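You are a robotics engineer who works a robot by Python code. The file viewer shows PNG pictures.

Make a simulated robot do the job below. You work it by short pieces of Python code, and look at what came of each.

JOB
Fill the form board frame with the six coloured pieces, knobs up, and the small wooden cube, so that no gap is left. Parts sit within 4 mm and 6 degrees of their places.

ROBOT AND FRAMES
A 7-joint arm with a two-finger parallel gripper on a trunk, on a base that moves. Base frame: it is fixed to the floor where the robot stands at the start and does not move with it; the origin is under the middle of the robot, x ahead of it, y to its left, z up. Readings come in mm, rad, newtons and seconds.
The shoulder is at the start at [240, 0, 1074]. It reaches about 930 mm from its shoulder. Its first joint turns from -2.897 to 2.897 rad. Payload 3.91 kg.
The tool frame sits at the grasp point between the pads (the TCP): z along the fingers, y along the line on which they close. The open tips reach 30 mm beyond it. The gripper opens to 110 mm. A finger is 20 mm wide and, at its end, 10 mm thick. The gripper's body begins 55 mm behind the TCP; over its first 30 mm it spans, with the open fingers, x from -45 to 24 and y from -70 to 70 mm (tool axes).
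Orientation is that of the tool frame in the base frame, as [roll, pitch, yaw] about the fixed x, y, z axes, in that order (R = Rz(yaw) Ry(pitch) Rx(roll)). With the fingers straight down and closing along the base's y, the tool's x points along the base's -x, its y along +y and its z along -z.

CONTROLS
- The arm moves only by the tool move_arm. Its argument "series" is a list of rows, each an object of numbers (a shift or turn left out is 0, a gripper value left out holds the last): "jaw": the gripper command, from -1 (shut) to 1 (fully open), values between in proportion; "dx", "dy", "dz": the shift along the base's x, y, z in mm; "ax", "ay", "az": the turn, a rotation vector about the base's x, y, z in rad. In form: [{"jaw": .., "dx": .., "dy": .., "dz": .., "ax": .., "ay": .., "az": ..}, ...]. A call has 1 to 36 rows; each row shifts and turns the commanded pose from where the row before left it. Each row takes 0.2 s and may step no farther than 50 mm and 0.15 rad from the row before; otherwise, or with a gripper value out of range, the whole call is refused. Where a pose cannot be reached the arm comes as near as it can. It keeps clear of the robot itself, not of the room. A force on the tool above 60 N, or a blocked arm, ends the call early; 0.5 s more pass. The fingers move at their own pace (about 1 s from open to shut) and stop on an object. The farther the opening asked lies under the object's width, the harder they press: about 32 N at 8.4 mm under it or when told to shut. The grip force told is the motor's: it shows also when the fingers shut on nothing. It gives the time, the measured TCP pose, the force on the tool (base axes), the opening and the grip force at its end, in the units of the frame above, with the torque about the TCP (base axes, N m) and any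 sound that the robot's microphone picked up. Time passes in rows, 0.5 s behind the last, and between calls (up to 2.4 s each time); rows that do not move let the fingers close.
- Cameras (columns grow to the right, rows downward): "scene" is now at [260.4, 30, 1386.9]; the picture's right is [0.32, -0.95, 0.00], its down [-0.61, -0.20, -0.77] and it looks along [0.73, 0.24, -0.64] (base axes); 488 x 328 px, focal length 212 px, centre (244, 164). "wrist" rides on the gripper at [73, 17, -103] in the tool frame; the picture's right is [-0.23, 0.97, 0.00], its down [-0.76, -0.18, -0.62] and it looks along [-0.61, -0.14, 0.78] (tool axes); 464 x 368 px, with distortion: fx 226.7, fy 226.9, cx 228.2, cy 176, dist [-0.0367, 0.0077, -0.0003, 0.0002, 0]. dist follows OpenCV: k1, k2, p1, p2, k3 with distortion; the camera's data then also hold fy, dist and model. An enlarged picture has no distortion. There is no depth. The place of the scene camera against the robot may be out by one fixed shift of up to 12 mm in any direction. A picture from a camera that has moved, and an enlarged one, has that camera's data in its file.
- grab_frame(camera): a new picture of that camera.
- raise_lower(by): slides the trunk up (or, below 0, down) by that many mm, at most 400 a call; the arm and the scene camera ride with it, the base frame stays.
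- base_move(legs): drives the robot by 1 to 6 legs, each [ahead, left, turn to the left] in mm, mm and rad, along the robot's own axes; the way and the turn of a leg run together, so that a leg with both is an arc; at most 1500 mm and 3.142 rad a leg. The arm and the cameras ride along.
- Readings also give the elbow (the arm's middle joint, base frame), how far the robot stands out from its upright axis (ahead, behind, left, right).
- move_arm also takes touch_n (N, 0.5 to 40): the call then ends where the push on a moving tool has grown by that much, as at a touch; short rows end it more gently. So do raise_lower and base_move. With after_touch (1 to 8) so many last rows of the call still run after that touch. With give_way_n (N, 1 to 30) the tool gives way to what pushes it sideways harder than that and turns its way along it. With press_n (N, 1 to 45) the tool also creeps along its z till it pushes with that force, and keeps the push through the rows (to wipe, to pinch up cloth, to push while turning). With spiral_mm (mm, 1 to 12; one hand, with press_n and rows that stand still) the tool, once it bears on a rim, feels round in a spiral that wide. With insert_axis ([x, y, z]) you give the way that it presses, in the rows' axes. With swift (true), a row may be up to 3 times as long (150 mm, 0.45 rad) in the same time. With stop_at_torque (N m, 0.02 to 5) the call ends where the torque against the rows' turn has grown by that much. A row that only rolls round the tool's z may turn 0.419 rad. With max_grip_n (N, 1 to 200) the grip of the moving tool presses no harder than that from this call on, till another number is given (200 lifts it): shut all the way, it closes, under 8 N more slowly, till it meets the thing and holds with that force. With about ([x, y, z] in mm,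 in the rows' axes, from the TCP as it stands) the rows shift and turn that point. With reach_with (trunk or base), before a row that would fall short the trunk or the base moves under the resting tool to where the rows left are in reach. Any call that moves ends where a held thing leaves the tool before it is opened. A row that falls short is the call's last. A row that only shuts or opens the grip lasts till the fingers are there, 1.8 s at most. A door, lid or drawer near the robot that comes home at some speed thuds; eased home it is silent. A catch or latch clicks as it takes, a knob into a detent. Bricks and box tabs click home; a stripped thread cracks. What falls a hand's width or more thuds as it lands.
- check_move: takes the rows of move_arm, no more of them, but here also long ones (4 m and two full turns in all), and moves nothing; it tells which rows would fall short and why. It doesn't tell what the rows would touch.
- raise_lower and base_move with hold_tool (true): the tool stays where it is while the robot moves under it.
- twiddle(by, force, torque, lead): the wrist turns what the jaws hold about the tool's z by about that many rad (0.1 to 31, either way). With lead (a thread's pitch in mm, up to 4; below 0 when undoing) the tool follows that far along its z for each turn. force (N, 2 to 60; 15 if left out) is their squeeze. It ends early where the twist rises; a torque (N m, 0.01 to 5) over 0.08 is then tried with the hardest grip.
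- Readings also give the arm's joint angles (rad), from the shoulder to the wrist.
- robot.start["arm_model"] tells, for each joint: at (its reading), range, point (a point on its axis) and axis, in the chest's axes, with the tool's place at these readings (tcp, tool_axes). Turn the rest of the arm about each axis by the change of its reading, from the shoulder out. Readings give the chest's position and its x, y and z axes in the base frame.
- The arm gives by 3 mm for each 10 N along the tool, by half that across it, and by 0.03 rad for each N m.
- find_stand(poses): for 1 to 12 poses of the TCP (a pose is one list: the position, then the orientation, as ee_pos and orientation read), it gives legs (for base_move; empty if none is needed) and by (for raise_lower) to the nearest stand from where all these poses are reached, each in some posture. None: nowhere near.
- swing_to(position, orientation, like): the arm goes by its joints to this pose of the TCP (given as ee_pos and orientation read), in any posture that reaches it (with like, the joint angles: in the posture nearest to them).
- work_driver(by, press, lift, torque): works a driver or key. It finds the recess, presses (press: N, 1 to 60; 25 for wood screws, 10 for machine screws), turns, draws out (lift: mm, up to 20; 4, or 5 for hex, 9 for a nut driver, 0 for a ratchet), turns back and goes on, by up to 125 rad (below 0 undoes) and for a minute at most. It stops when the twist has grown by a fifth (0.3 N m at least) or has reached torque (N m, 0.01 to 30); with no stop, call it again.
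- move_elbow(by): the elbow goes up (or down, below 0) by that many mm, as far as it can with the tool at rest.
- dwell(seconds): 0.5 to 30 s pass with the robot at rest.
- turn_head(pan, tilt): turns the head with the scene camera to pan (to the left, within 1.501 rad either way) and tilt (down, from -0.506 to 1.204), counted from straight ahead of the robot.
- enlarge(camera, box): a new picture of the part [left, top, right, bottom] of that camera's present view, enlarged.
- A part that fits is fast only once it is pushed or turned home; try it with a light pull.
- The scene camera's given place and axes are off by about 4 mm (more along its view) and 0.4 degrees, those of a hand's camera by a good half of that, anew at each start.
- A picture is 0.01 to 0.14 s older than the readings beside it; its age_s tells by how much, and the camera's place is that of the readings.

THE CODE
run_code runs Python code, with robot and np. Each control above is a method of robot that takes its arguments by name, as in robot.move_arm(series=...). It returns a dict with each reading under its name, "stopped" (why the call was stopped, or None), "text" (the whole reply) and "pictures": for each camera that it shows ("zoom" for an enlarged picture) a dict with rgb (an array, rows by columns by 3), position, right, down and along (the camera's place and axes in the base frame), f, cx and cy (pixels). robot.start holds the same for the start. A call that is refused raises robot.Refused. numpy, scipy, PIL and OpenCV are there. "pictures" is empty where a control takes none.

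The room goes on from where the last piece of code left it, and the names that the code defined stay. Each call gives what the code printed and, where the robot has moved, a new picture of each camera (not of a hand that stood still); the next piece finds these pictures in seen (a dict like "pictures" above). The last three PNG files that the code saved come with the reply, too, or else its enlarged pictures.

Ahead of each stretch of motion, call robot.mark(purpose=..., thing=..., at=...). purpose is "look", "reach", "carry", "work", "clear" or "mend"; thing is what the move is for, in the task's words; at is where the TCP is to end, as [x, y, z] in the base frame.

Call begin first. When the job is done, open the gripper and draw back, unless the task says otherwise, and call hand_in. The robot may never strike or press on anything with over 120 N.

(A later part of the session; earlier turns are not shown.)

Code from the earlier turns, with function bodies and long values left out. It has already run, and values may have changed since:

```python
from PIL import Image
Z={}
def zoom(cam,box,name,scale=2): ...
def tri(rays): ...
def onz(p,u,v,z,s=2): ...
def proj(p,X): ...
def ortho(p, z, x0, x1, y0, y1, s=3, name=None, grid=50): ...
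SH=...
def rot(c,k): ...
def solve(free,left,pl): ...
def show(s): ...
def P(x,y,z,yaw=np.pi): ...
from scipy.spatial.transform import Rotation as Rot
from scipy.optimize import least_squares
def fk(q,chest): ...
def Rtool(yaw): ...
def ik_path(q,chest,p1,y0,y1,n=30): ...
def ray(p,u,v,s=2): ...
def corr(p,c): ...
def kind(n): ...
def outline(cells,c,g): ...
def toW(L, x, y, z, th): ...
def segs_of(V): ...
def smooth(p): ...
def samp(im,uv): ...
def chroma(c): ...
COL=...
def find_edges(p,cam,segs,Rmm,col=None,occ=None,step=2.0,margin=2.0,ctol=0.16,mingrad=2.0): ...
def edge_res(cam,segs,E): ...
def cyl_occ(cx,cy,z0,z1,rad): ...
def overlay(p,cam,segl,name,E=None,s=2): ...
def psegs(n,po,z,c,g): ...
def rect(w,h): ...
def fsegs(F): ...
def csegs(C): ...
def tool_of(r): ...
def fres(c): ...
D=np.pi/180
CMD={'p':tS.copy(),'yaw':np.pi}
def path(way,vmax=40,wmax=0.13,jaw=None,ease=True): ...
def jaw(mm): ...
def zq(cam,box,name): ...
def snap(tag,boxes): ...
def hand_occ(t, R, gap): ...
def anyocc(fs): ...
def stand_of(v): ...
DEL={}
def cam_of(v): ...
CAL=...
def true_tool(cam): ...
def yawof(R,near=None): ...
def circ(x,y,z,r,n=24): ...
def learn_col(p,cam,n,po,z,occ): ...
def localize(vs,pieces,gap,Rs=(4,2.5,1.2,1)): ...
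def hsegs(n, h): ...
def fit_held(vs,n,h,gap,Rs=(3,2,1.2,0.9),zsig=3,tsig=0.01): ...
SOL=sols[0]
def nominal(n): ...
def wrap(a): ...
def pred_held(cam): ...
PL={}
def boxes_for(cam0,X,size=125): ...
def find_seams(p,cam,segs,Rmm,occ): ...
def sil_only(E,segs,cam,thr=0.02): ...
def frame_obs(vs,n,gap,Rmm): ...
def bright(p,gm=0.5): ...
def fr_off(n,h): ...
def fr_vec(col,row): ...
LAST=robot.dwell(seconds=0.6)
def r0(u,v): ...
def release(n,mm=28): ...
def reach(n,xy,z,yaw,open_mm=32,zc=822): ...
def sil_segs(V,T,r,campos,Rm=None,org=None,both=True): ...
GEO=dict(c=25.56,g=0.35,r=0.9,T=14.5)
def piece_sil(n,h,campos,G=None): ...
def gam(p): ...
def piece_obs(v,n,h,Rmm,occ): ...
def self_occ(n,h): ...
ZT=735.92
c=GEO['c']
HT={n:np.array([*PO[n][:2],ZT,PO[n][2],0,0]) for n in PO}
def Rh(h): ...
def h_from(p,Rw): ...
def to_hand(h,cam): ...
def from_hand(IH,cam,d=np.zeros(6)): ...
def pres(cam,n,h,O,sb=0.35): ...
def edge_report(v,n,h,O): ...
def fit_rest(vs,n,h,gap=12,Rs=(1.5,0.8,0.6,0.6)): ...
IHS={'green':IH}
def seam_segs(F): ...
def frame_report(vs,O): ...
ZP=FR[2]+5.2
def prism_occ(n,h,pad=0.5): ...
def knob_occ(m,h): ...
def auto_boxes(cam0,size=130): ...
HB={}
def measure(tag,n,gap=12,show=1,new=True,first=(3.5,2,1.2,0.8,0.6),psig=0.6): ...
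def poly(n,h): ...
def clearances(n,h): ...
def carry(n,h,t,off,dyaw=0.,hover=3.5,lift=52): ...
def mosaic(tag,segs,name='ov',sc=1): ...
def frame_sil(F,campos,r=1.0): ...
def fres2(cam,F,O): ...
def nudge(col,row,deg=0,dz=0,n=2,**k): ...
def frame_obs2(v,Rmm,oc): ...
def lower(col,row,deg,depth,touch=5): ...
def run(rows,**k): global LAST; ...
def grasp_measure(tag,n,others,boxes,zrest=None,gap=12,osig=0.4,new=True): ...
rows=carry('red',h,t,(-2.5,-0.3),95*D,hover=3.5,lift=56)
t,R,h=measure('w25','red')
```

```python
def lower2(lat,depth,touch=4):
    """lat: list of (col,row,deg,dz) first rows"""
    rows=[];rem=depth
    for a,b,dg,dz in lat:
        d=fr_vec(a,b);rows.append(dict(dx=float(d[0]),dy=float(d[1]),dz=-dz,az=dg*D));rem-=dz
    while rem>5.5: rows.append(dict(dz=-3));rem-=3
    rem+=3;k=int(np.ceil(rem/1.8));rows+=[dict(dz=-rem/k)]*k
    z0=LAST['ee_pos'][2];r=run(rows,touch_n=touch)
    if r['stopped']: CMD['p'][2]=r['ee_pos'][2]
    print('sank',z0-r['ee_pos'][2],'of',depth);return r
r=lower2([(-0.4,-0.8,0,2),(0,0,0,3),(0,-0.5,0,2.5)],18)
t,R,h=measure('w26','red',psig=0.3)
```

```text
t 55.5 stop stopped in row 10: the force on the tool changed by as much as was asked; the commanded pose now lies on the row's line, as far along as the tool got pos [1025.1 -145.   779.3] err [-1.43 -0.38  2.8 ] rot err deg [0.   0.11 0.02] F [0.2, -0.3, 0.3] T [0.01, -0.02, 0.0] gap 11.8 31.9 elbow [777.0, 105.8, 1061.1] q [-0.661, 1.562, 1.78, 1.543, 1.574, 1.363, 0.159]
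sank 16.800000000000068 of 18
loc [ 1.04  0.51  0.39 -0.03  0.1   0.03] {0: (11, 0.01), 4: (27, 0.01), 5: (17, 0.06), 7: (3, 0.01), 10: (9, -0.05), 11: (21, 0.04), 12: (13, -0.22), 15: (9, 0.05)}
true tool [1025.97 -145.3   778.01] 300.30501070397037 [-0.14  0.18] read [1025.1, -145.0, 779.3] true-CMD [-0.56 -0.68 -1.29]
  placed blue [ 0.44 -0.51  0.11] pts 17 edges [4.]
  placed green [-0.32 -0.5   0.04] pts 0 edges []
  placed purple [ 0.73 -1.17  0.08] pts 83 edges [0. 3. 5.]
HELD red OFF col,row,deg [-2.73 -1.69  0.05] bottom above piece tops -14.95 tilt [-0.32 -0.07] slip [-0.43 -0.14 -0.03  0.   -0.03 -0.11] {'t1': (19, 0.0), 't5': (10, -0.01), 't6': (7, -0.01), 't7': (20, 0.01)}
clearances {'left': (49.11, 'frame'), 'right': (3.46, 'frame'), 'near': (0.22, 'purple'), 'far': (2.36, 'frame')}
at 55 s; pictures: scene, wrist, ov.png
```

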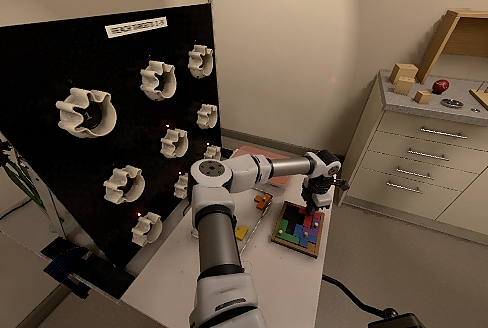

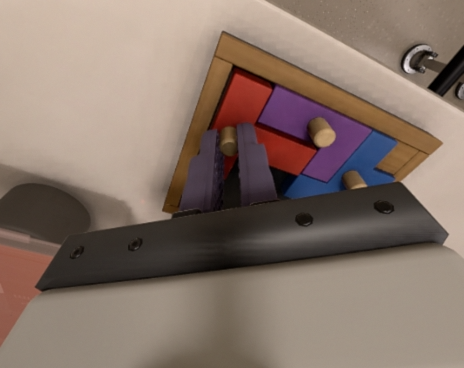

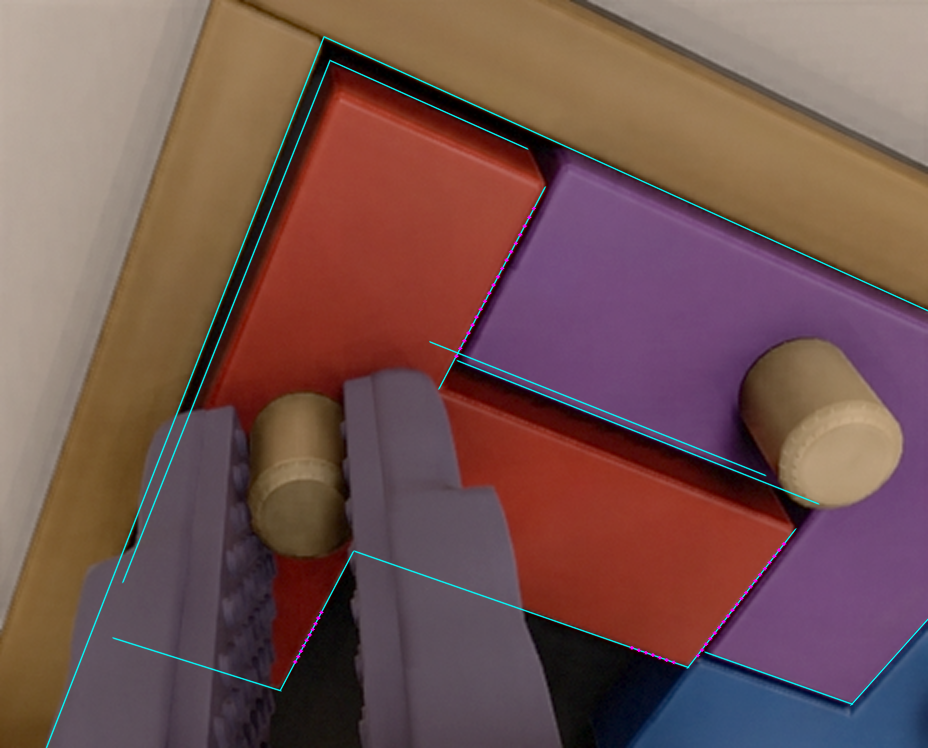

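```python
robot.mark(purpose='work',thing='red piece',at=[float(a) for a in t+np.r_[fr_vec(3.3,2.3),0]])
r=nudge(3.8,2.9,0,dz=0.2,n=3)
t,R,h=measure('w27','red',psig=0.3)
# cube pose from views already taken
DEL['w24c']=DEL['w24'];Z['w24_c']=Z['w24c']
hc=np.array([787.5,145.3,743.0,-18.8*D,0,0]);SH['cube']=[(0,0)]
cvs=['w24_c','w1a','tray1b']
for Rmm in (4,2,1.2,0.8):
    O={}
    for v in cvs:
        cv=cam_of(v);sg,vis=piece_sil('cube',hc,cv['position'])
        O[v]=(find_edges(Z[v],cv,[s_ if not vi else (s_[0],s_[0]) for s_,vi in zip(sg,vis)],Rmm,COL['cube'],None,step=1.0,ctol=0.12),vis)
    s=least_squares(lambda x:np.concatenate([pres(cam_of(v),'cube',np.r_[x,0,0],O[v])*(1 if v=='w24_c' else 0.1) for v in cvs]),hc[:4],loss='soft_l1',x_scale='jac');hc[:4]=s.x
    print(hc[:4]*[1,1,1,1/D],[edge_report(v,'cube',hc,O[v]) for v in cvs])
overlay(Z['w24_c'],cam_of('w24_c'),piece_sil('cube',hc,cam_of('w24_c')['position'])[0],'ovc',O['w24_c'][0]);
```

```text
t 56.3 stop None pos [1028.6 -148.6  779.5] err [-0.47  0.07 -0.  ] rot err deg [0.25 0.25 0.02] F [-1.2, 0.7, -0.4] T [0.06, 0.05, 0.02] gap 11.8 32.0 elbow [777.7, 100.4, 1059.4] q [-0.649, 1.562, 1.778, 1.532, 1.571, 1.368, 0.159]
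loc [1.41 1.4  0.58 0.   0.07 0.03] {0: (9, 0.0), 10: (9, -0.05), 11: (21, 0.03), 12: (10, -0.2), 15: (9, -0.02)}
true tool [1028.05 -148.35  778.69] 300.3827125665913 [-0.38  0.24] read [1028.6, -148.6, 779.5] true-CMD [-1.02  0.32 -0.81]
  placed blue [ 0.44 -0.45  0.22] pts 17 edges [4.]
  placed green [-0.32 -0.5   0.04] pts 0 edges []
  placed purple [ 0.83 -1.05 -0.02] pts 77 edges [0. 3. 5.]
HELD red OFF col,row,deg [0.24 0.49 0.04] bottom above piece tops -14.2 tilt [-0.27  0.24] slip [-0.31 -0.04 -0.1  -0.06 -0.06 -0.02] {'t1': (19, 0.01), 't5': (10, -0.0), 't6': (7, -0.0), 't7': (20, -0.01)}
clearances {'left': (52.09, 'frame'), 'right': (0.49, 'frame'), 'near': (2.24, 'purple'), 'far': (0.18, 'frame')}
[787.62 144.57 740.74 -19.16] [{'t2': (24, -0.01), 't3': (23, -0.02)}, {'t2': (24, -0.67), 't3': (24, 0.63)}, {'t2': (24, 0.74), 't3': (24, 0.15)}]
[787.75 144.77 739.53 -19.15] [{'t2': (24, -0.01), 't3': (24, -0.02)}, {'t2': (24, 0.02), 't3': (24, 0.69)}, {'t2': (24, 0.4), 't3': (24, -0.15)}]
[787.78 144.81 739.28 -19.13] [{'t2': (24, -0.01), 't3': (24, -0.02)}, {'t2': (24, -0.07), 't3': (24, 0.71)}, {'t2': (24, 0.34), 't3': (24, -0.22)}]
[787.79 144.82 739.23 -19.13] [{'t2': (24, -0.01), 't3': (24, -0.02)}, {'t2': (24, -0.09), 't3': (24, 0.71)}, {'t2': (24, 0.33), 't3': (24, -0.23)}]
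at 56 s; pictures: scene, wrist, ov.png, ovc.png
```

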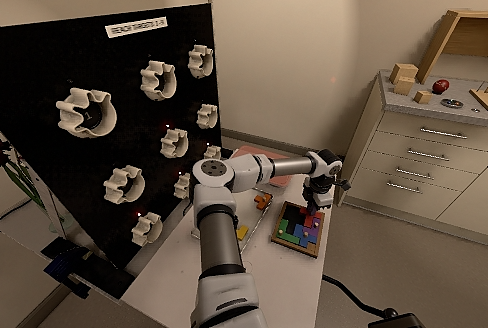

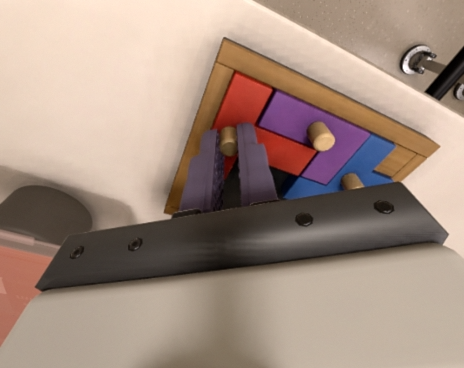

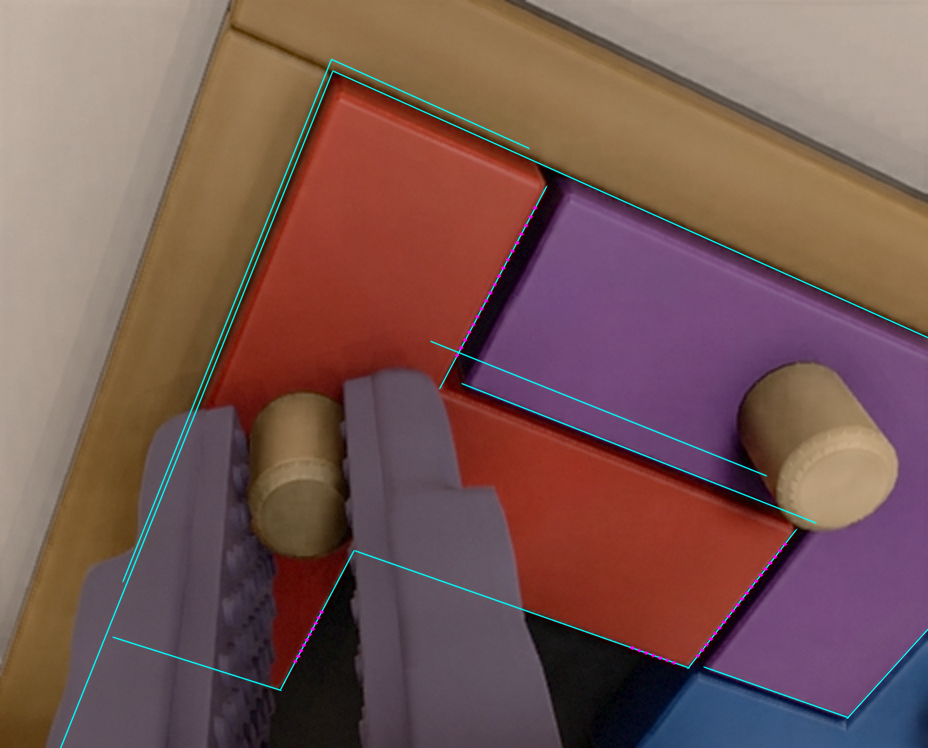

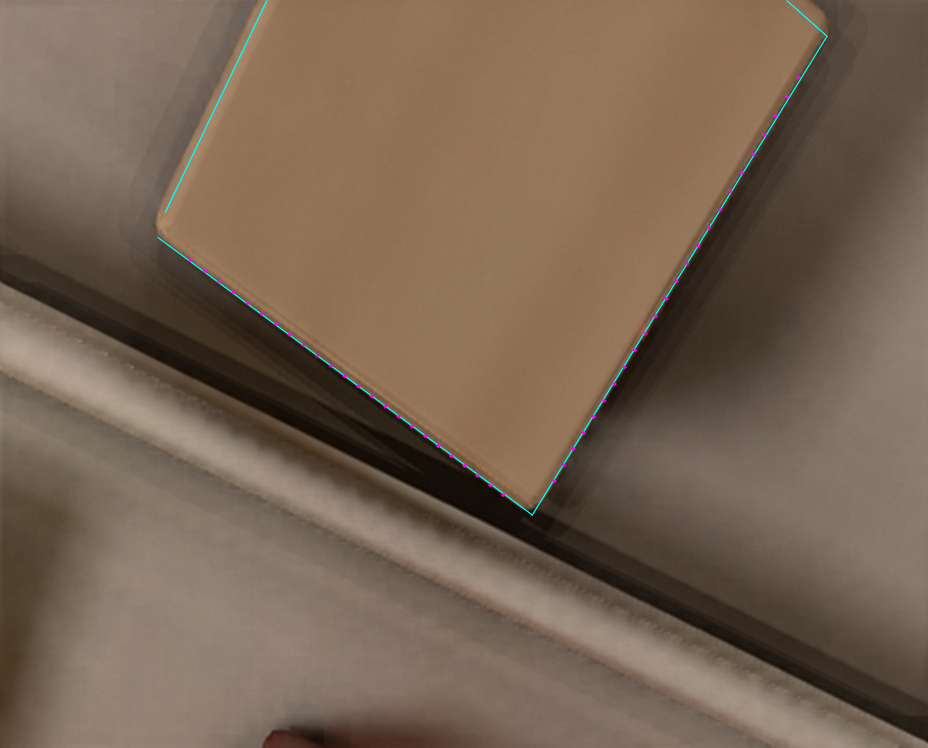

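```python
PL['red']=np.array([h[0],h[1],ZP,h[3],0,0])
HT['cube']=np.array([787.5,144.4,743.2,-19.15*D,0,0])
BIAS=np.array([0,-0.5,-0.4])
r=release('red')
xy=HT['cube'][:2]-1.5*np.array([np.cos(-19.15*D),np.sin(-19.15*D)])
rows=reach('cube',xy,743.2-9.5+30,340.85*D,open_mm=40)
print(robot.check_move(series=rows)['text'])
r=run(rows+[{'jaw':-1}])
```

```text
t 57.8 stop None pos [1029.  -147.9  808.5] err [-0.07  0.77 -1.  ] rot err deg [-0.17  0.07  0.14] F [-0.2, -0.2, -0.5] T [-0.01, -0.05, -0.01] gap 28.5 0.1 elbow [775.1, 103.8, 1072.7] q [-0.661, 1.599, 1.744, 1.545, 1.534, 1.396, 0.162]
every row is in reach
t 62.1 stop None pos [786.3 144.6 762.8] err [ 0.22 -0.79 -1.3 ] rot err deg [ 0.07 -0.08  0.01] F [0.1, -0.7, 0.1] T [0.05, 0.0, -0.02] gap 23.9 32.1 elbow [469.9, 272.5, 1087.5] q [-1.667, 1.653, 1.904, 2.145, 1.688, 1.246, -0.15]
at 62 s; pictures: scene, wrist
```

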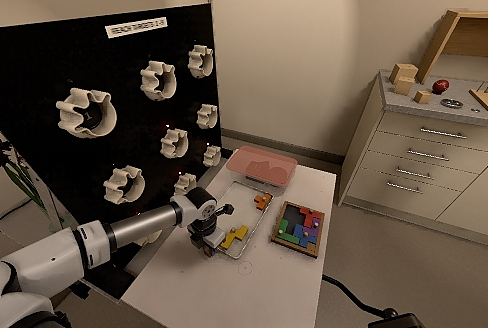

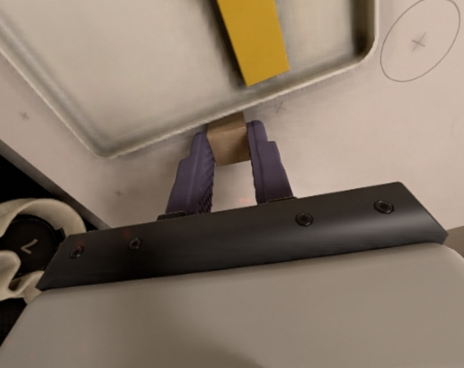

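```python
HB['cube']=[188,100,272,178]
vs=snap('w28',[HB['cube'],[205,0,305,95]])
DEL['w28']=np.zeros(6)
for Rmm in (3.5,2,1.0,0.6):
    ho=hand_occ(*true_tool(cam_of(vs[1])),24);O=piece_obs(vs[1],'yellow',HT['yellow'],Rmm,ho)
    if Rmm>1.5:
        sg,vis=piece_sil('yellow',HT['yellow'],cam_of(vs[1])['position']);O=(find_edges(Z[vs[1]],cam_of(vs[1]),[s_ if not vi else (s_[0],s_[0]) for s_,vi in zip(sg,vis)],Rmm,COL['yellow'],ho,ctol=0.2),vis)
    s=least_squares(lambda x:np.r_[pres(corr(Z[vs[1]],CAL['w']+x),'yellow',HT['yellow'],O)*0.5,x[:3]/1,x[3:]/0.002],DEL['w28'],loss='soft_l1');DEL['w28']=s.x
print(s.x,edge_report(vs[1],'yellow',HT['yellow'],O))
cm=cam_of(vs[0]);t,R=true_tool(cm);print(t,yawof(R)/D)
def cube_edges(h):
    w=GEO['cw'];V=(np.c_[rect(w,w)[:,::-1]*[1,-1],np.zeros(4)])@Rh(h).T+h[:3];B=V-Rh(h)[:,2]*w
    return segs_of(V)+segs_of(B)+list(zip(V,B))
hc=HT['cube'].copy();hc[3]=yawof(R)-2*np.pi;e=R[:2,1];hc[:2]+=e*((t[:2]-hc[:2])@e-0.2)
print(to_hand(hc,cm)[0])
overlay(bright(Z[vs[0]],0.6),cm,cube_edges(hc),'ov');
```

```text
[ 0.39 -0.79  0.48  0.    0.   -0.  ] {'t0': (20, -0.0), 't1': (27, -0.01), 't7': (35, -0.01)}
[788.75 144.74 762.48] 340.8854810816595
[-1.09 -0.22 19.28]
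at 62 s; pictures: ov.png
```

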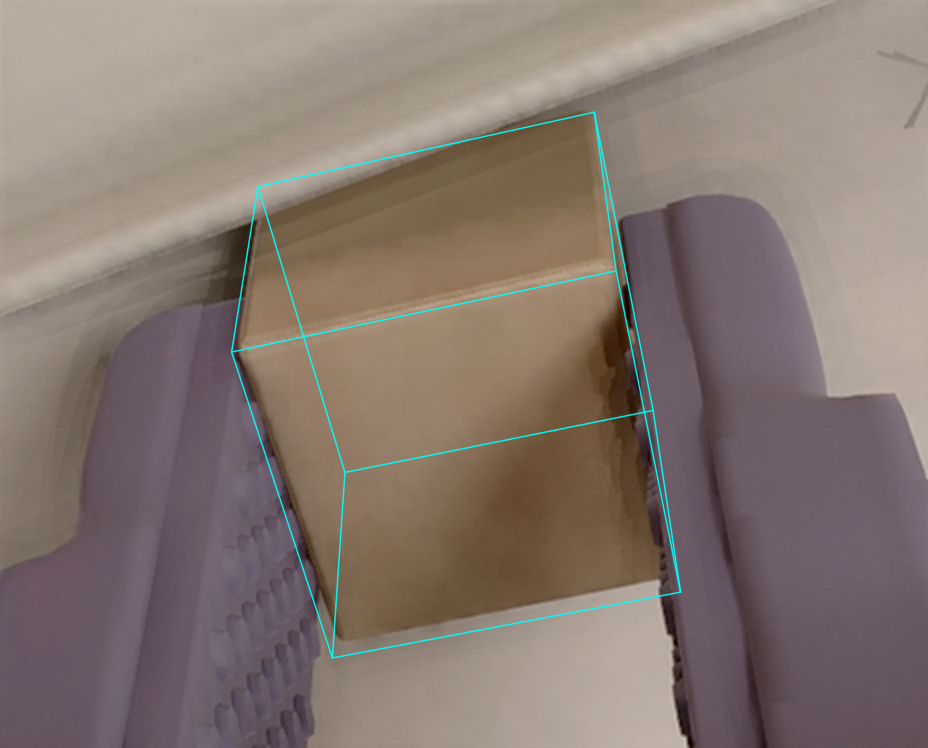

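```python
def cube_segs(h,campos,G=None):
    G=G or GEO;sg,vis=piece_sil('cube',h,campos,G);w=G['cw']-0.5
    V=toW(rect(w,w),0,0,0,h[3])@Rot.from_rotvec([h[4],h[5],0]).as_matrix().T+h[:3];dz=Rh(h)[:,2]
    out=list(sg);ok=[True]*4
    for k in range(4):
        out.append((V[k]-dz*0.3,V[k]-dz*w));ok.append(bool(vis[k]!=vis[k-1]))
    for k in range(4):
        out.append((V[k]-dz*0.3,V[(k+1)%4]-dz*0.3));ok.append(bool(vis[k]))
    return out,ok,vis
v='w28_0';cm=cam_of(v)
# hand-read points on the outline (display px): far top edge, near bottom edge, left and right upright edges, near top edge
def line_res(h,G,pts):
    sg,ok,vis=cube_segs(h,cm['position'],G);out=[]
    for k,u,w_ in pts:
        a,b=proj(cm,np.array(sg[k]));d=(b-a)/np.linalg.norm(b-a);out.append(np.cross(d,np.array([u,w_])/2-a)/8)
    return np.array(out)
sg,ok,vis=cube_segs(hc,cm['position']);print(ok,vis)
hq=hc.copy();hq[2]-=1.5;hq[:2]+=0.3*R[:2,0]
for Rmm in (1.0,0.7,0.5):
    sg,ok,vis=cube_segs(hq,cm['position'])
    E=find_edges(gam(Z[v]),cm,[s_ if o_ else (s_[0],s_[0]) for s_,o_ in zip(sg,ok)],Rmm,None,None,step=0.8,margin=2,mingrad=1.0)
    k=E[:,0].astype(int);u=E[:,2]*2;w_=E[:,3]*2
    keep=~((w_<230)&(k<4)&(u<520))&~((u>600)&(w_>215))&~((k<4)&(u<330))&~((k>=4)&(k<8)&(u<300)&((w_<230)|(w_>295)))
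    E=E[keep];k=k[keep]
    def res(x):
        G=dict(GEO,cw=x[3]);hh=np.r_[x[:3],hq[3],0,0]
        return np.r_[edge_res(cm,cube_segs(hh,cm['position'],G)[0],E)/np.where(k>=8,0.6,0.15),(x[3]-24.8)/0.02,(to_hand(hh,cm)[0][1]+0.2)/0.2]
    s=least_squares(res,np.r_[hq[:3],24.8],loss='soft_l1');hq[:3]=s.x[:3]
    rr=edge_res(cm,cube_segs(hq,cm['position'])[0],E)
    print(s.x,to_hand(hq,cm)[0],{int(e):(int((k==e).sum()),round(float(np.median(rr[k==e])),2)) for e in np.unique(k)})
sg,ok,vis=cube_segs(hq,cm['position'])
overlay(bright(Z[v],0.6),cm,[s_ for s_,o_ in zip(sg,ok) if o_],'ov',E);
```

```text
[True, True, True, True, False, True, False, True, False, True, True, False] [False  True  True False]
[788.19 145.07 742.65  24.8 ] [-0.65 -0.15 19.82] {0: (25, -0.03), 1: (10, 0.43), 2: (5, -0.54), 7: (14, -0.07), 10: (30, -0.27)}
[788.12 145.06 742.61  24.8 ] [-0.72 -0.12 19.86] {0: (25, -0.0), 1: (10, 0.0), 2: (5, -0.01), 7: (14, -0.01), 10: (30, -0.03)}
[788.08 145.08 742.56  24.8 ] [-0.76 -0.12 19.91] {0: (25, 0.01), 1: (8, -0.01), 2: (5, -0.0), 7: (14, 0.0), 10: (30, 0.05)}
at 62 s; pictures: ov.png
```

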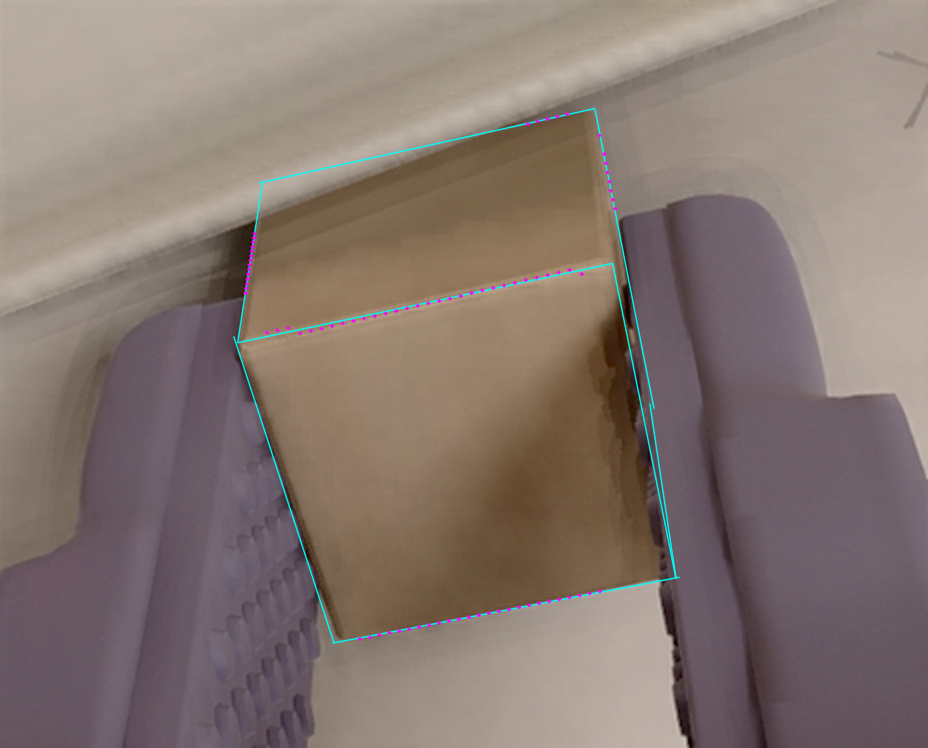

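```python
IHS['cube']=to_hand(hq,cm);SOL['cube']=((1,5),3)
t,R=true_tool(cm)
BIASF=np.array([0.3,-1.2,-1.0])
rows=carry('cube',hq,t,(-3.0,-3.0),-76*D,hover=3.5,lift=60);print(len(rows))
r=run(rows)
t,R,h=measure('w29','cube')
```

```text
17
t 65.9 stop None pos [1029.5  -93.4  793.3] err [0.06 0.42 0.49] rot err deg [ 0.15 -0.22  0.15] F [-0.4, 0.9, 0.7] T [-0.01, -0.01, 0.01] gap 23.9 32.0 elbow [757.5, 131.7, 1069.1] q [-0.759, 1.593, 1.772, 1.559, 1.55, 1.37, 0.864]
loc [ 1.42  1.37 -0.6  -0.12 -0.05 -0.05] {0: (46, -0.02), 2: (57, -0.01), 3: (64, -0.0), 4: (8, -0.21), 9: (16, -0.33)}
true tool [1028.27  -94.08  792.76] 264.94664710566974 [0.28 0.32] read [1029.5, -93.4, 793.3] true-CMD [-1.17 -0.26 -0.05]
  placed blue [ 0.74 -0.49  0.3 ] pts 67 edges [0. 1. 2. 9.]
  placed green [-0.31 -0.36 -0.03] pts 86 edges [0. 1.]
  placed purple [ 1.07 -1.27 -0.07] pts 38 edges [0. 2. 3. 5.]
  placed red [ 0.74  0.36 -0.07] pts 101 edges [3. 4. 6. 7.]
HELD cube OFF col,row,deg [-3.93 -4.51  0.35] bottom above piece tops 4.47 tilt [ 0.36 -0.35] slip [ 0.01  0.06 -0.01  0.    0.01 -0.18] {'t0': (3, -0.01), 'b1': (2, -0.04), 'b2': (20, -0.01)}
clearances {'left': (22.31, 'frame'), 'right': (5.35, 'red'), 'near': (98.78, 'green'), 'far': (5.15, 'frame')}
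at 66 s; pictures: scene, wrist, ov.png
```

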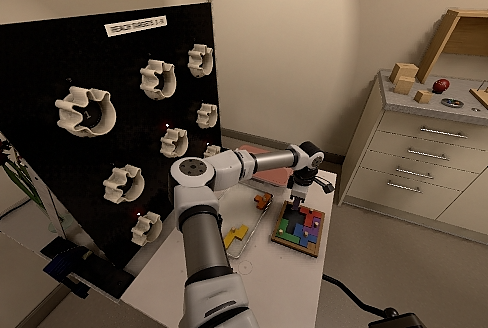

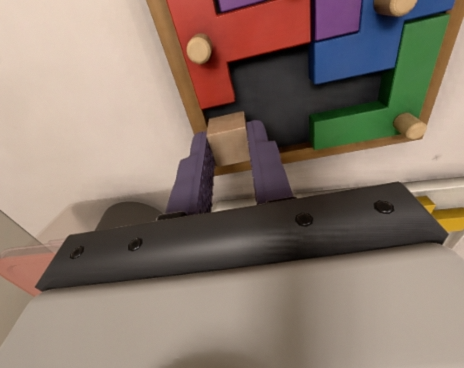

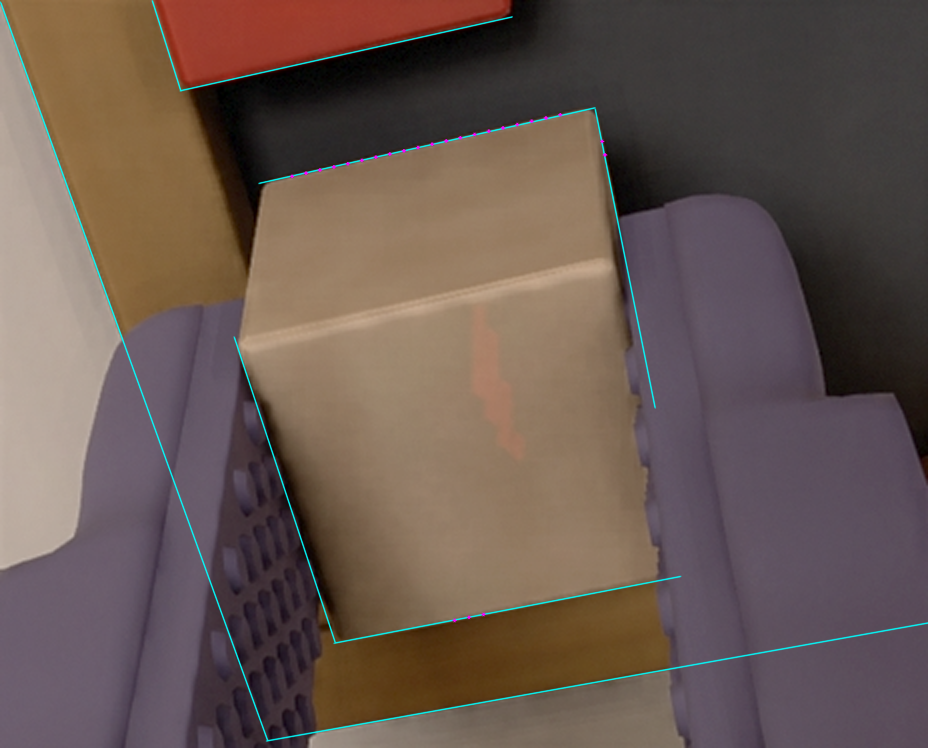

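```python
r=lower2([(1.6,1.6,-0.2,3),(1.4,1.4,0,3)],19.2)
t,R,h=measure('w30','cube',psig=0.3)
```

```text
t 68.2 stop stopped in row 9: the force on the tool changed by as much as was asked; the commanded pose now lies on the row's line, as far along as the tool got pos [1031.6  -98.2  775.3] err [-0.56 -1.12  4.69] rot err deg [-0.06 -0.03  0.23] F [-1.0, 0.1, 1.1] T [0.01, 0.0, 0.04] gap 23.9 31.8 elbow [760.2, 126.5, 1057.9] q [-0.738, 1.569, 1.791, 1.531, 1.564, 1.351, 0.869]
sank 18.0 of 19.2
loc [ 1.27  0.64  1.03 -0.06 -0.07 -0.1 ] {0: (21, -0.01), 2: (52, -0.01), 3: (55, -0.0), 9: (15, -0.31)}
true tool [1031.23  -98.98  774.56] 264.75016059043725 [0.08 0.1 ] read [1031.6, -98.2, 775.3] true-CMD [-0.92 -1.9  -0.74]
  placed blue [ 0.56 -0.77 -0.01] pts 58 edges [0. 1. 9.]
  placed green [-0.36 -0.44 -0.07] pts 74 edges [0. 1.]
  placed purple [ 1.06 -1.47 -0.13] pts 63 edges [0. 2. 3. 5.]
  placed red [0.66 0.32 0.01] pts 94 edges [3. 6. 7.]
HELD cube OFF col,row,deg [ 0.68 -1.11 -0.01] bottom above piece tops -13.73 tilt [ 0.14 -0.15] slip [-0.08  0.   -0.01  0.   -0.   -0.02] {'t0': (3, -0.0)}
clearances {'left': (26.99, 'frame'), 'right': (0.72, 'red'), 'near': (99, ''), 'far': (1.83, 'frame')}
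at 68 s; pictures: scene, wrist, ov.png
```

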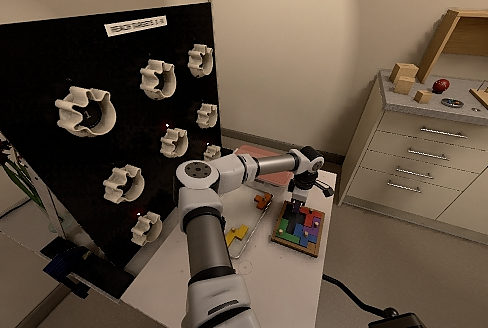

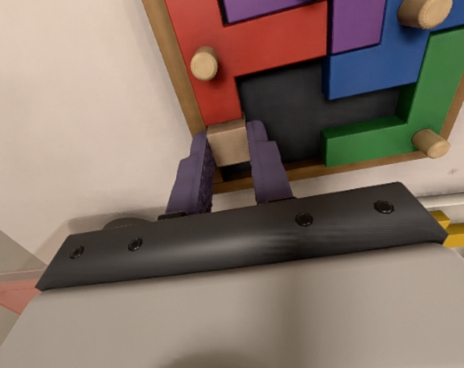

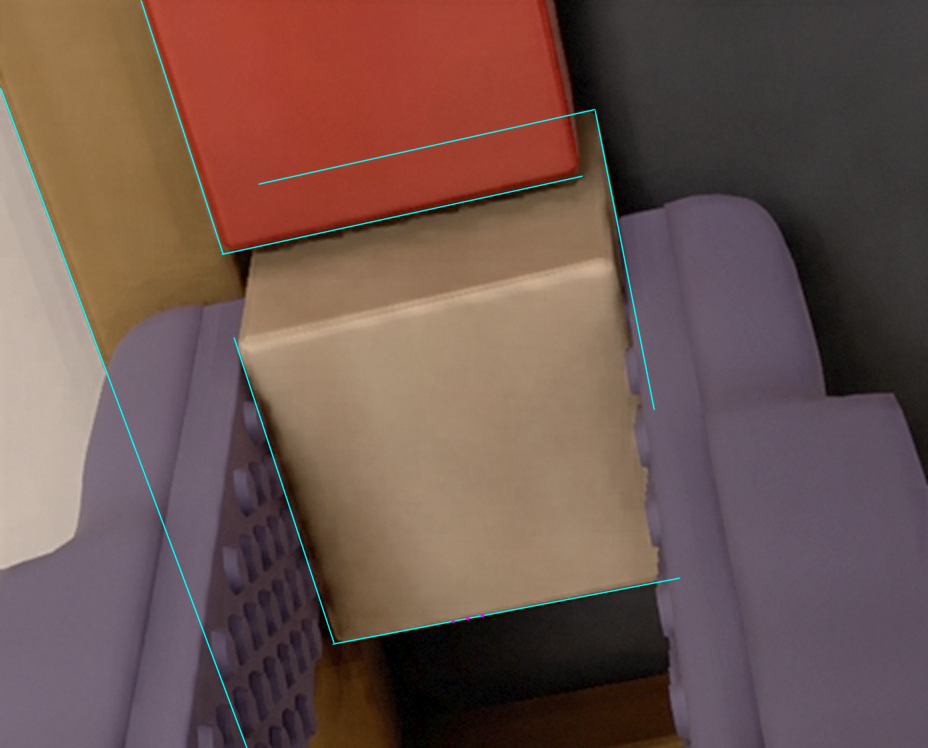

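```python
robot.mark(purpose='work',thing='small wooden cube',at=[float(a) for a in t+np.r_[fr_vec(0.5,1.8),0]])
r=nudge(0.4,2.3,0,dz=0.2,n=2)
t,R,h=measure('w31','cube',psig=0.3,show=0)
if clearances('cube',h)['far'][0]<0.8:
    PL['cube']=np.array([h[0],h[1],ZP-GEO['T']+24.9,h[3],0,0])
    BIAS=np.array([-0.5,-0.7,-0.6])
    r=release('cube',36)
    rows=reach('orange',HT['orange'][:2],ZT+34.5,395*D)
    print(len(rows),robot.check_move(series=rows)['text'])
    r=run(rows+[{'jaw':-1}])
```

```text
t 68.9 stop None pos [1033.4  -99.2  776.3] err [-1.01 -1.51  0.8 ] rot err deg [0.07 0.09 0.23] F [0.1, -0.1, 1.1] T [0.03, 0.02, 0.0] gap 23.9 31.7 elbow [762.2, 125.5, 1060.1] q [-0.737, 1.571, 1.789, 1.527, 1.562, 1.353, 0.873]
loc [ 2.82  0.83 -0.04 -0.09 -0.15 -0.09] {0: (21, -0.01), 2: (50, -0.0), 3: (55, -0.01), 9: (17, -0.31)}
true tool [1032.02  -98.66  775.53] 264.7388016465496 [0.14 0.17] read [1033.4, -99.2, 776.3] true-CMD [-2.39 -0.97  0.03]
  placed blue [ 0.61 -0.79  0.01] pts 62 edges [0. 1. 9.]
  placed green [-0.34 -0.46 -0.04] pts 72 edges [0. 1.]
  placed purple [ 1.08 -1.54 -0.21] pts 60 edges [0. 2. 3. 5.]
  placed red [ 0.86  0.29 -0.17] pts 110 edges [3. 4. 6. 7.]
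HELD cube OFF col,row,deg [ 0.26 -0.33 -0.02] bottom above piece tops -12.77 tilt [ 0.21 -0.21] slip [-0.08  0.   -0.01  0.   -0.   -0.02] {'t0': (3, -0.0)}
clearances {'left': (26.58, 'frame'), 'right': (1.3, 'red'), 'near': (99, ''), 'far': (1.05, 'frame')}
at 69 s; pictures: scene, wrist, 244_zoom.png, 245_zoom.png, 246_zoom.png
```

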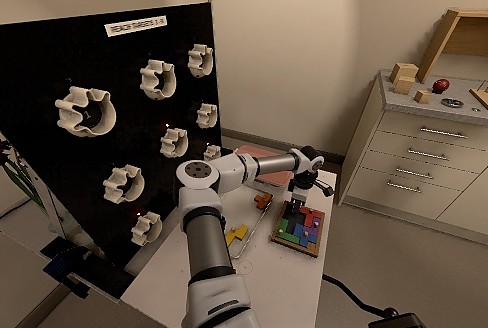

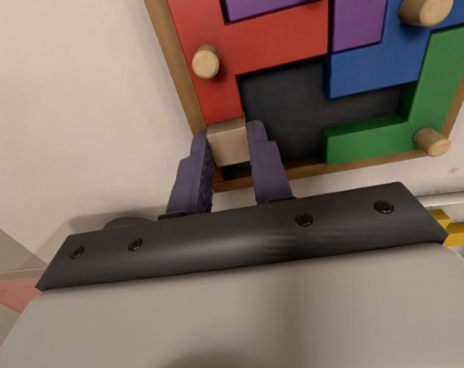

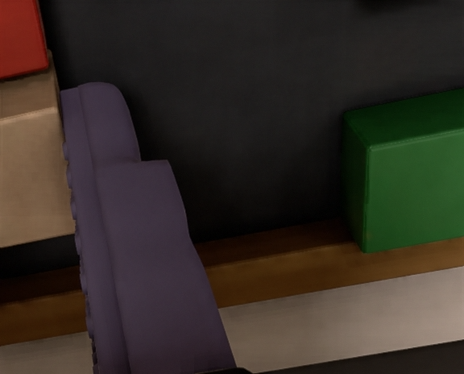

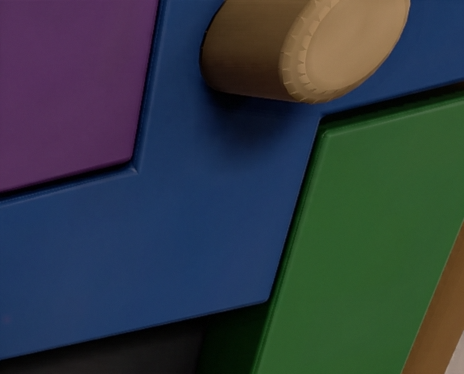

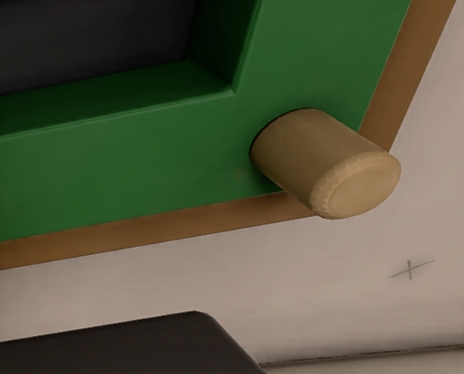

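```python
r=nudge(1.3,1.3,0,dz=-1.0,n=2)
t,R,h=measure('w32','cube',psig=0.3,show=1)
if clearances('cube',h)['far'][0]<0.6:
    PL['cube']=np.array([h[0],h[1],ZP-GEO['T']+24.9,h[3],0,0])
    BIAS=np.array([-0.5,-0.7,-0.6])
    r=release('cube',36)
    rows=reach('orange',HT['orange'][:2],ZT+34.5,395*D)
    print(len(rows),robot.check_move(series=rows)['text'])
    r=run(rows+[{'jaw':-1}])
```

```text
t 69.6 stop None pos [1035.5  -98.7  775.2] err [-0.09  0.4   0.7 ] rot err deg [0.08 0.26 0.12] F [-5.4, 2.6, 2.2] T [0.05, 0.14, -0.03] gap 23.9 32.2 elbow [763.8, 123.6, 1059.2] q [-0.728, 1.567, 1.791, 1.515, 1.56, 1.358, 0.876]
loc [ 0.92  1.3  -0.64 -0.02 -0.23 -0.02] {0: (20, -0.01), 2: (50, -0.01), 3: (57, -0.0), 9: (18, -0.33)}
true tool [1032.95  -99.2   774.74] 264.6769903076877 [-0.16  0.22] read [1035.5, -98.7, 775.2] true-CMD [-2.64 -0.09  0.24]
  placed blue [ 0.59 -0.78  0.01] pts 60 edges [0. 1. 9.]
  placed green [-0.32 -0.46 -0.01] pts 74 edges [0. 1.]
  placed purple [ 1.06 -1.52 -0.21] pts 62 edges [0. 2. 3. 5.]
  placed red [ 0.78  0.31 -0.1 ] pts 100 edges [3. 4. 6. 7.]
HELD cube OFF col,row,deg [ 0.7   0.54 -0.08] bottom above piece tops -13.56 tilt [0.27 0.09] slip [-0.08  0.   -0.01  0.   -0.   -0.02] {'t0': (3, -0.0)}
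clearances {'left': (27.0, 'frame'), 'right': (0.82, 'red'), 'near': (99, ''), 'far': (0.17, 'frame')}
t 71.6 stop None pos [1035.3  -99.6  804.8] err [-0.29 -0.5   0.3 ] rot err deg [-0.02 -0.26  0.17] F [-0.7, -0.2, 0.4] T [-0.01, 0.01, -0.02] gap 36.1 0.1 elbow [760.2, 126.0, 1071.3] q [-0.738, 1.609, 1.754, 1.536, 1.529, 1.384, 0.871]
23 every row is in reach
t 77.0 stop None pos [1038.1   28.5  772.6] err [-0.45 -0.61  1.58] rot err deg [-0.14 -0.17  0.01] F [-0.7, 0.3, -0.2] T [0.05, 0.03, 0.02] gap 11.4 32.0 elbow [719.3, 173.4, 1073.3] q [-0.904, 1.62, 1.861, 1.452, 1.485, 1.286, -1.14]
at 77 s; pictures: scene, wrist, ov.png
```

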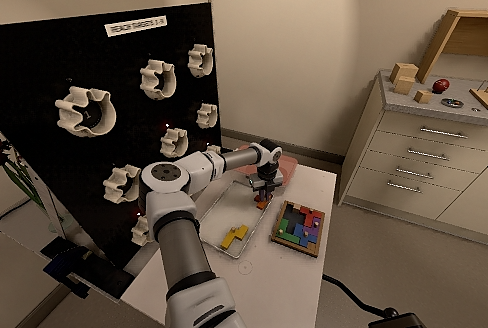

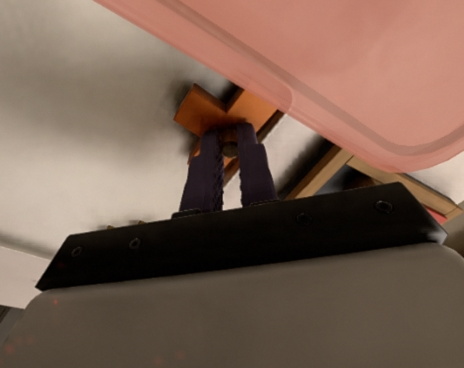

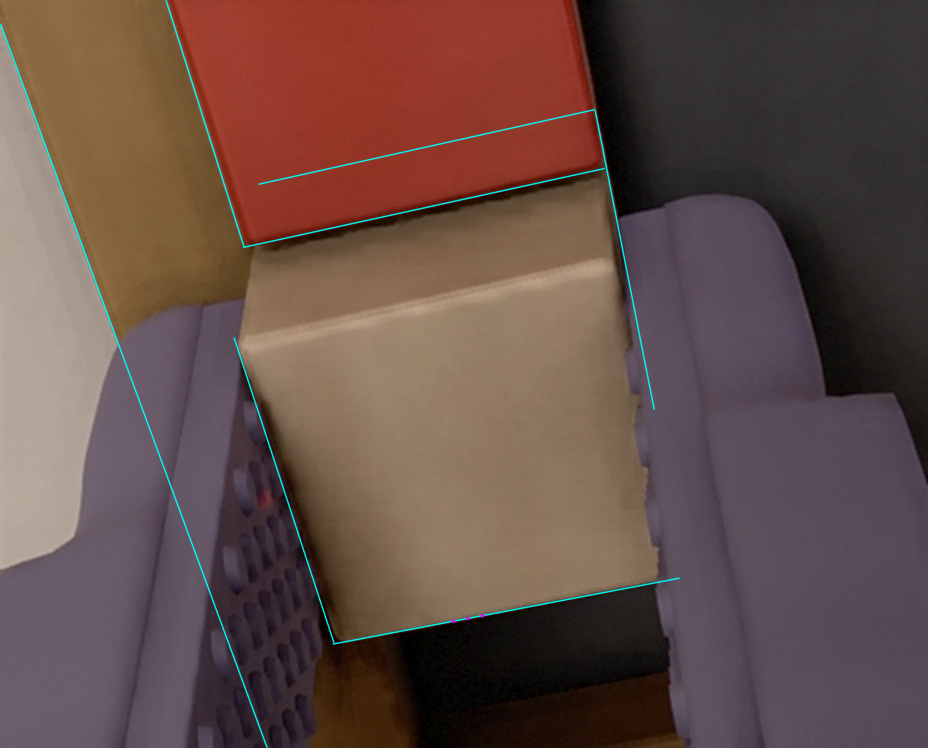

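```python
HB['orange']=[160,60,300,195]
_po=piece_obs
def lid_occ(o,x):
    s=(793-x[2])/(o[2]-x[2]);q=x+s*(o-x)
    a=np.array([1091.6,-41.2]);b=np.array([1123,216.7]);e=(b-a)/np.linalg.norm(b-a);nn=np.array([e[1],-e[0]])
    return (q[:2]-a)@nn>-12
def piece_obs(v,n,h,Rmm,occ): return _po(v,n,h,Rmm,anyocc([occ,lid_occ]) if v.startswith('w33') else occ)
t,R,h=grasp_measure('w33','orange',[],[HB['orange']])
```

```text
loc [-0.29 -0.91  1.22  0.01 -0.   -0.  ] true tool [1039.97   28.71  769.57] 395.0586004420854 [ 0.25 -0.15] read [1038.1, 28.5, 772.6] true-CMD [ 1.42 -0.4  -1.45]
   w33_0 orange [1038.28   27.11  -17.53] {'t0': (14, 0.02), 't3': (15, -0.02), 'b5': (14, 0.27), 'b6': (20, 0.02), 'b7': (18, -0.1)}
in hand [-2.38  0.18 33.64]
at 77 s; pictures: ov.png
```

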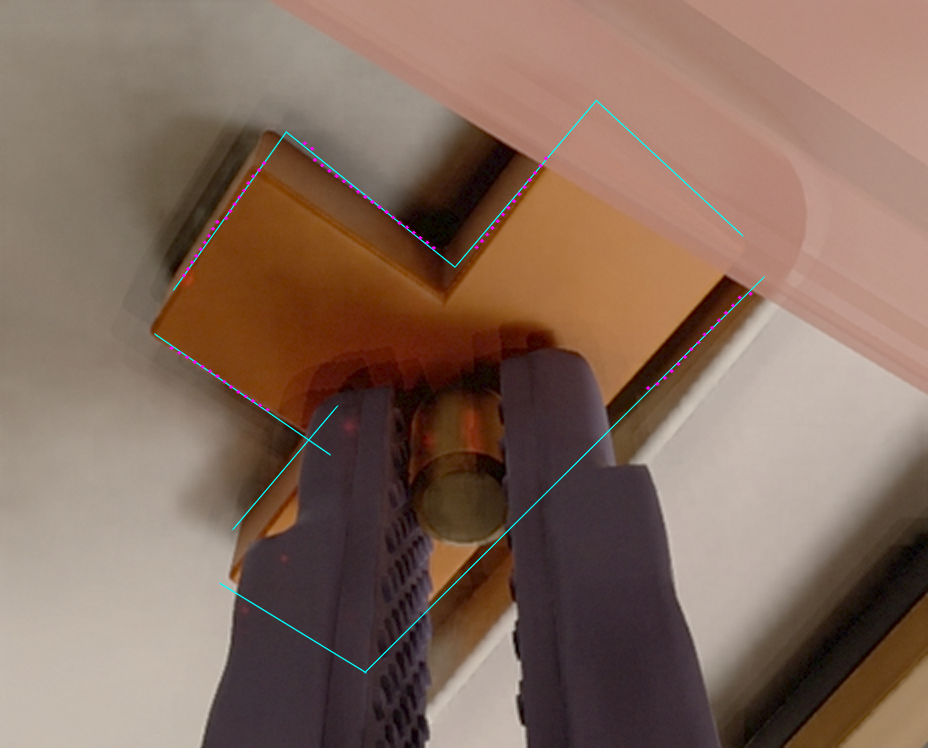

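```python
v='w33_0';DEL['w33']=np.zeros(6);cm=cam_of(v)
V=outline(SH['orange'],c,0.65);print(V)
def idx(p): return int(np.argmin(np.linalg.norm(V-np.array(p)*c,axis=1)))
pts=[(idx((-1.5,-.5)),151,331),(idx((-1.5,.5)),254,165),(idx((-.5,.5)),445,296),(idx((-.5,-1.5)),230,579)]
def res(x):
    W=toW(V,x[0],x[1],x[2]-0.3,x[3]);out=[(proj(cm,W[k])-np.array([u,w_])/2) for k,u,w_ in pts]
    a,b=proj(cm,W[[idx((.5,-1.5)),idx((.5,1.5))]]);d=(b-a)/np.linalg.norm(b-a)
    out.append([np.cross(d,np.array(q)/2-a) for q in [(724,276),(609,398)]]);out.append([(x[2]-ZT)/1.5])
    return np.concatenate(out)
s=least_squares(res,[1038,28,ZT,-14.4*D]);print(s.x*[1,1,1,1/D],s.fun)
h=np.r_[s.x,0,0];h,O=fit_rest([v],'orange',h,Rs=(0.6,0.5,0.5));IHS['orange']=to_hand(h,cm);print(IHS['orange'][0])
overlay(bright(Z[v],0.6),cm,piece_sil('orange',h,cm['position'])[0],'ov',O[v][0]);t,R=true_tool(cm)
```

```text
[[-37.69 -12.13]
 [-12.13 -12.13]
 [-12.13 -37.69]
 [ 12.13 -37.69]
 [ 12.13  37.69]
 [-12.13  37.69]
 [-12.13  12.13]
 [-37.69  12.13]]
[1039.84   27.84  735.98  -14.43] [-0.31  0.68  0.74 -0.62 -0.14  0.35 -0.25 -0.28  1.1  -0.97  0.04]
rest orange [1039.39   27.9   735.96  -14.66   -0.01    0.01] {'t0': (15, 0.05), 't3': (19, -0.0), 'b5': (14, 0.0), 'b6': (21, 0.01), 'b7': (20, 0.0)}
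[-0.95 -0.12 35.15]
at 77 s; pictures: ov.png
```

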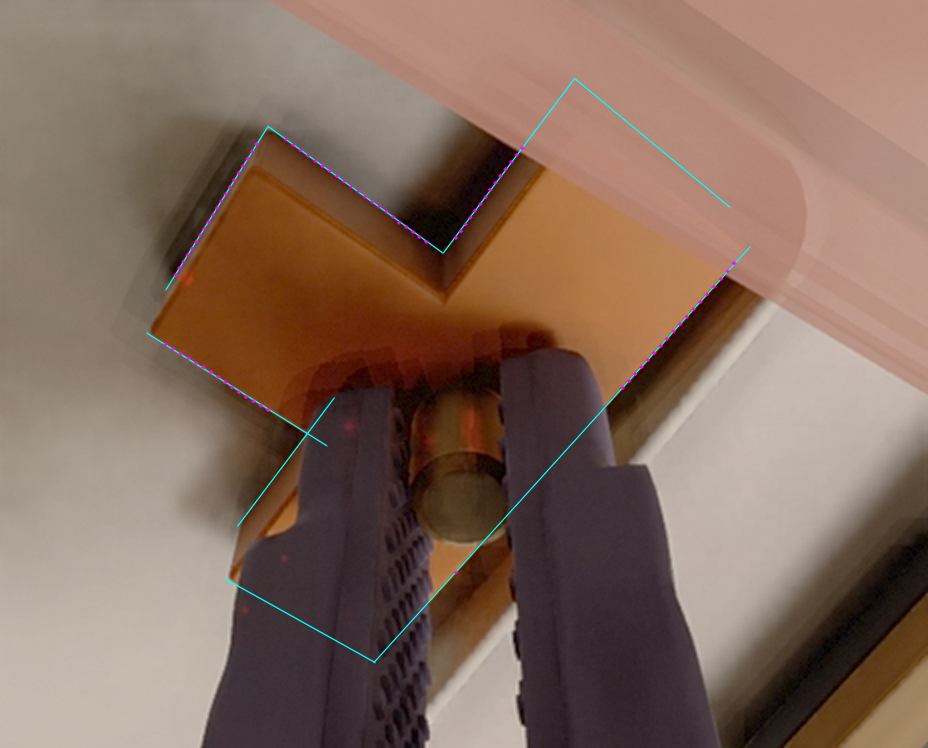

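```python
BIASF=np.array([-0.8,-0.8,-0.6])
rows=carry('orange',h,t,(0.0,-0.5),-171*D,hover=13.5,lift=54);print(len(rows),robot.check_move(series=rows)['text'])
r=run(rows)
t,R,h=measure('w34','orange')
```

```text
27 every row is in reach
t 82.9 stop None pos [1008.4  -71.3  806.3] err [-0.8  -1.72 -1.24] rot err deg [-0.02 -0.1   0.23] F [0.2, 0.3, -0.6] T [0.01, 0.03, 0.02] gap 11.4 32.0 elbow [736.6, 158.5, 1078.1] q [-0.848, 1.627, 1.761, 1.653, 1.531, 1.375, 1.566]
loc [ 0.92 -0.33 -0.18 -0.03  0.02  0.01] {1: (37, -0.0), 2: (75, -0.0), 3: (55, -0.0), 15: (7, -0.03)}
true tool [1005.99  -70.88  806.01] 224.62720546183246 [0.06 0.13] read [1008.4, -71.3, 806.3] true-CMD [-3.2  -1.31 -1.54]
  placed blue [ 1.04 -0.9   0.82] pts 42 edges [7. 8. 9.]
  placed green [-0.61 -0.46 -0.09] pts 39 edges [0.]
  placed purple [ 0.1  -1.58 -0.54] pts 41 edges [1. 2. 4.]
  placed red [0.31 0.25 0.16] pts 89 edges [0. 2. 3.]
  placed cube [0.7  0.27 0.04] pts 11 edges [3.]
HELD orange OFF col,row,deg [ 0.84 -2.78  0.45] bottom above piece tops 12.58 tilt [ 0.   -0.32] slip [ 0.19  0.01 -0.01  0.01  0.03 -0.32] {'t0': (15, -0.01), 't3': (19, 0.01), 'b4': (20, -0.01), 'b5': (21, -0.0), 'b6': (21, -0.12), 'b7': (20, 0.04)}
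clearances {'left': (1.28, 'frame'), 'right': (0.74, 'cube'), 'near': (-1.71, 'green'), 'far': (3.38, 'frame')}
at 83 s; pictures: scene, wrist, ov.png
```

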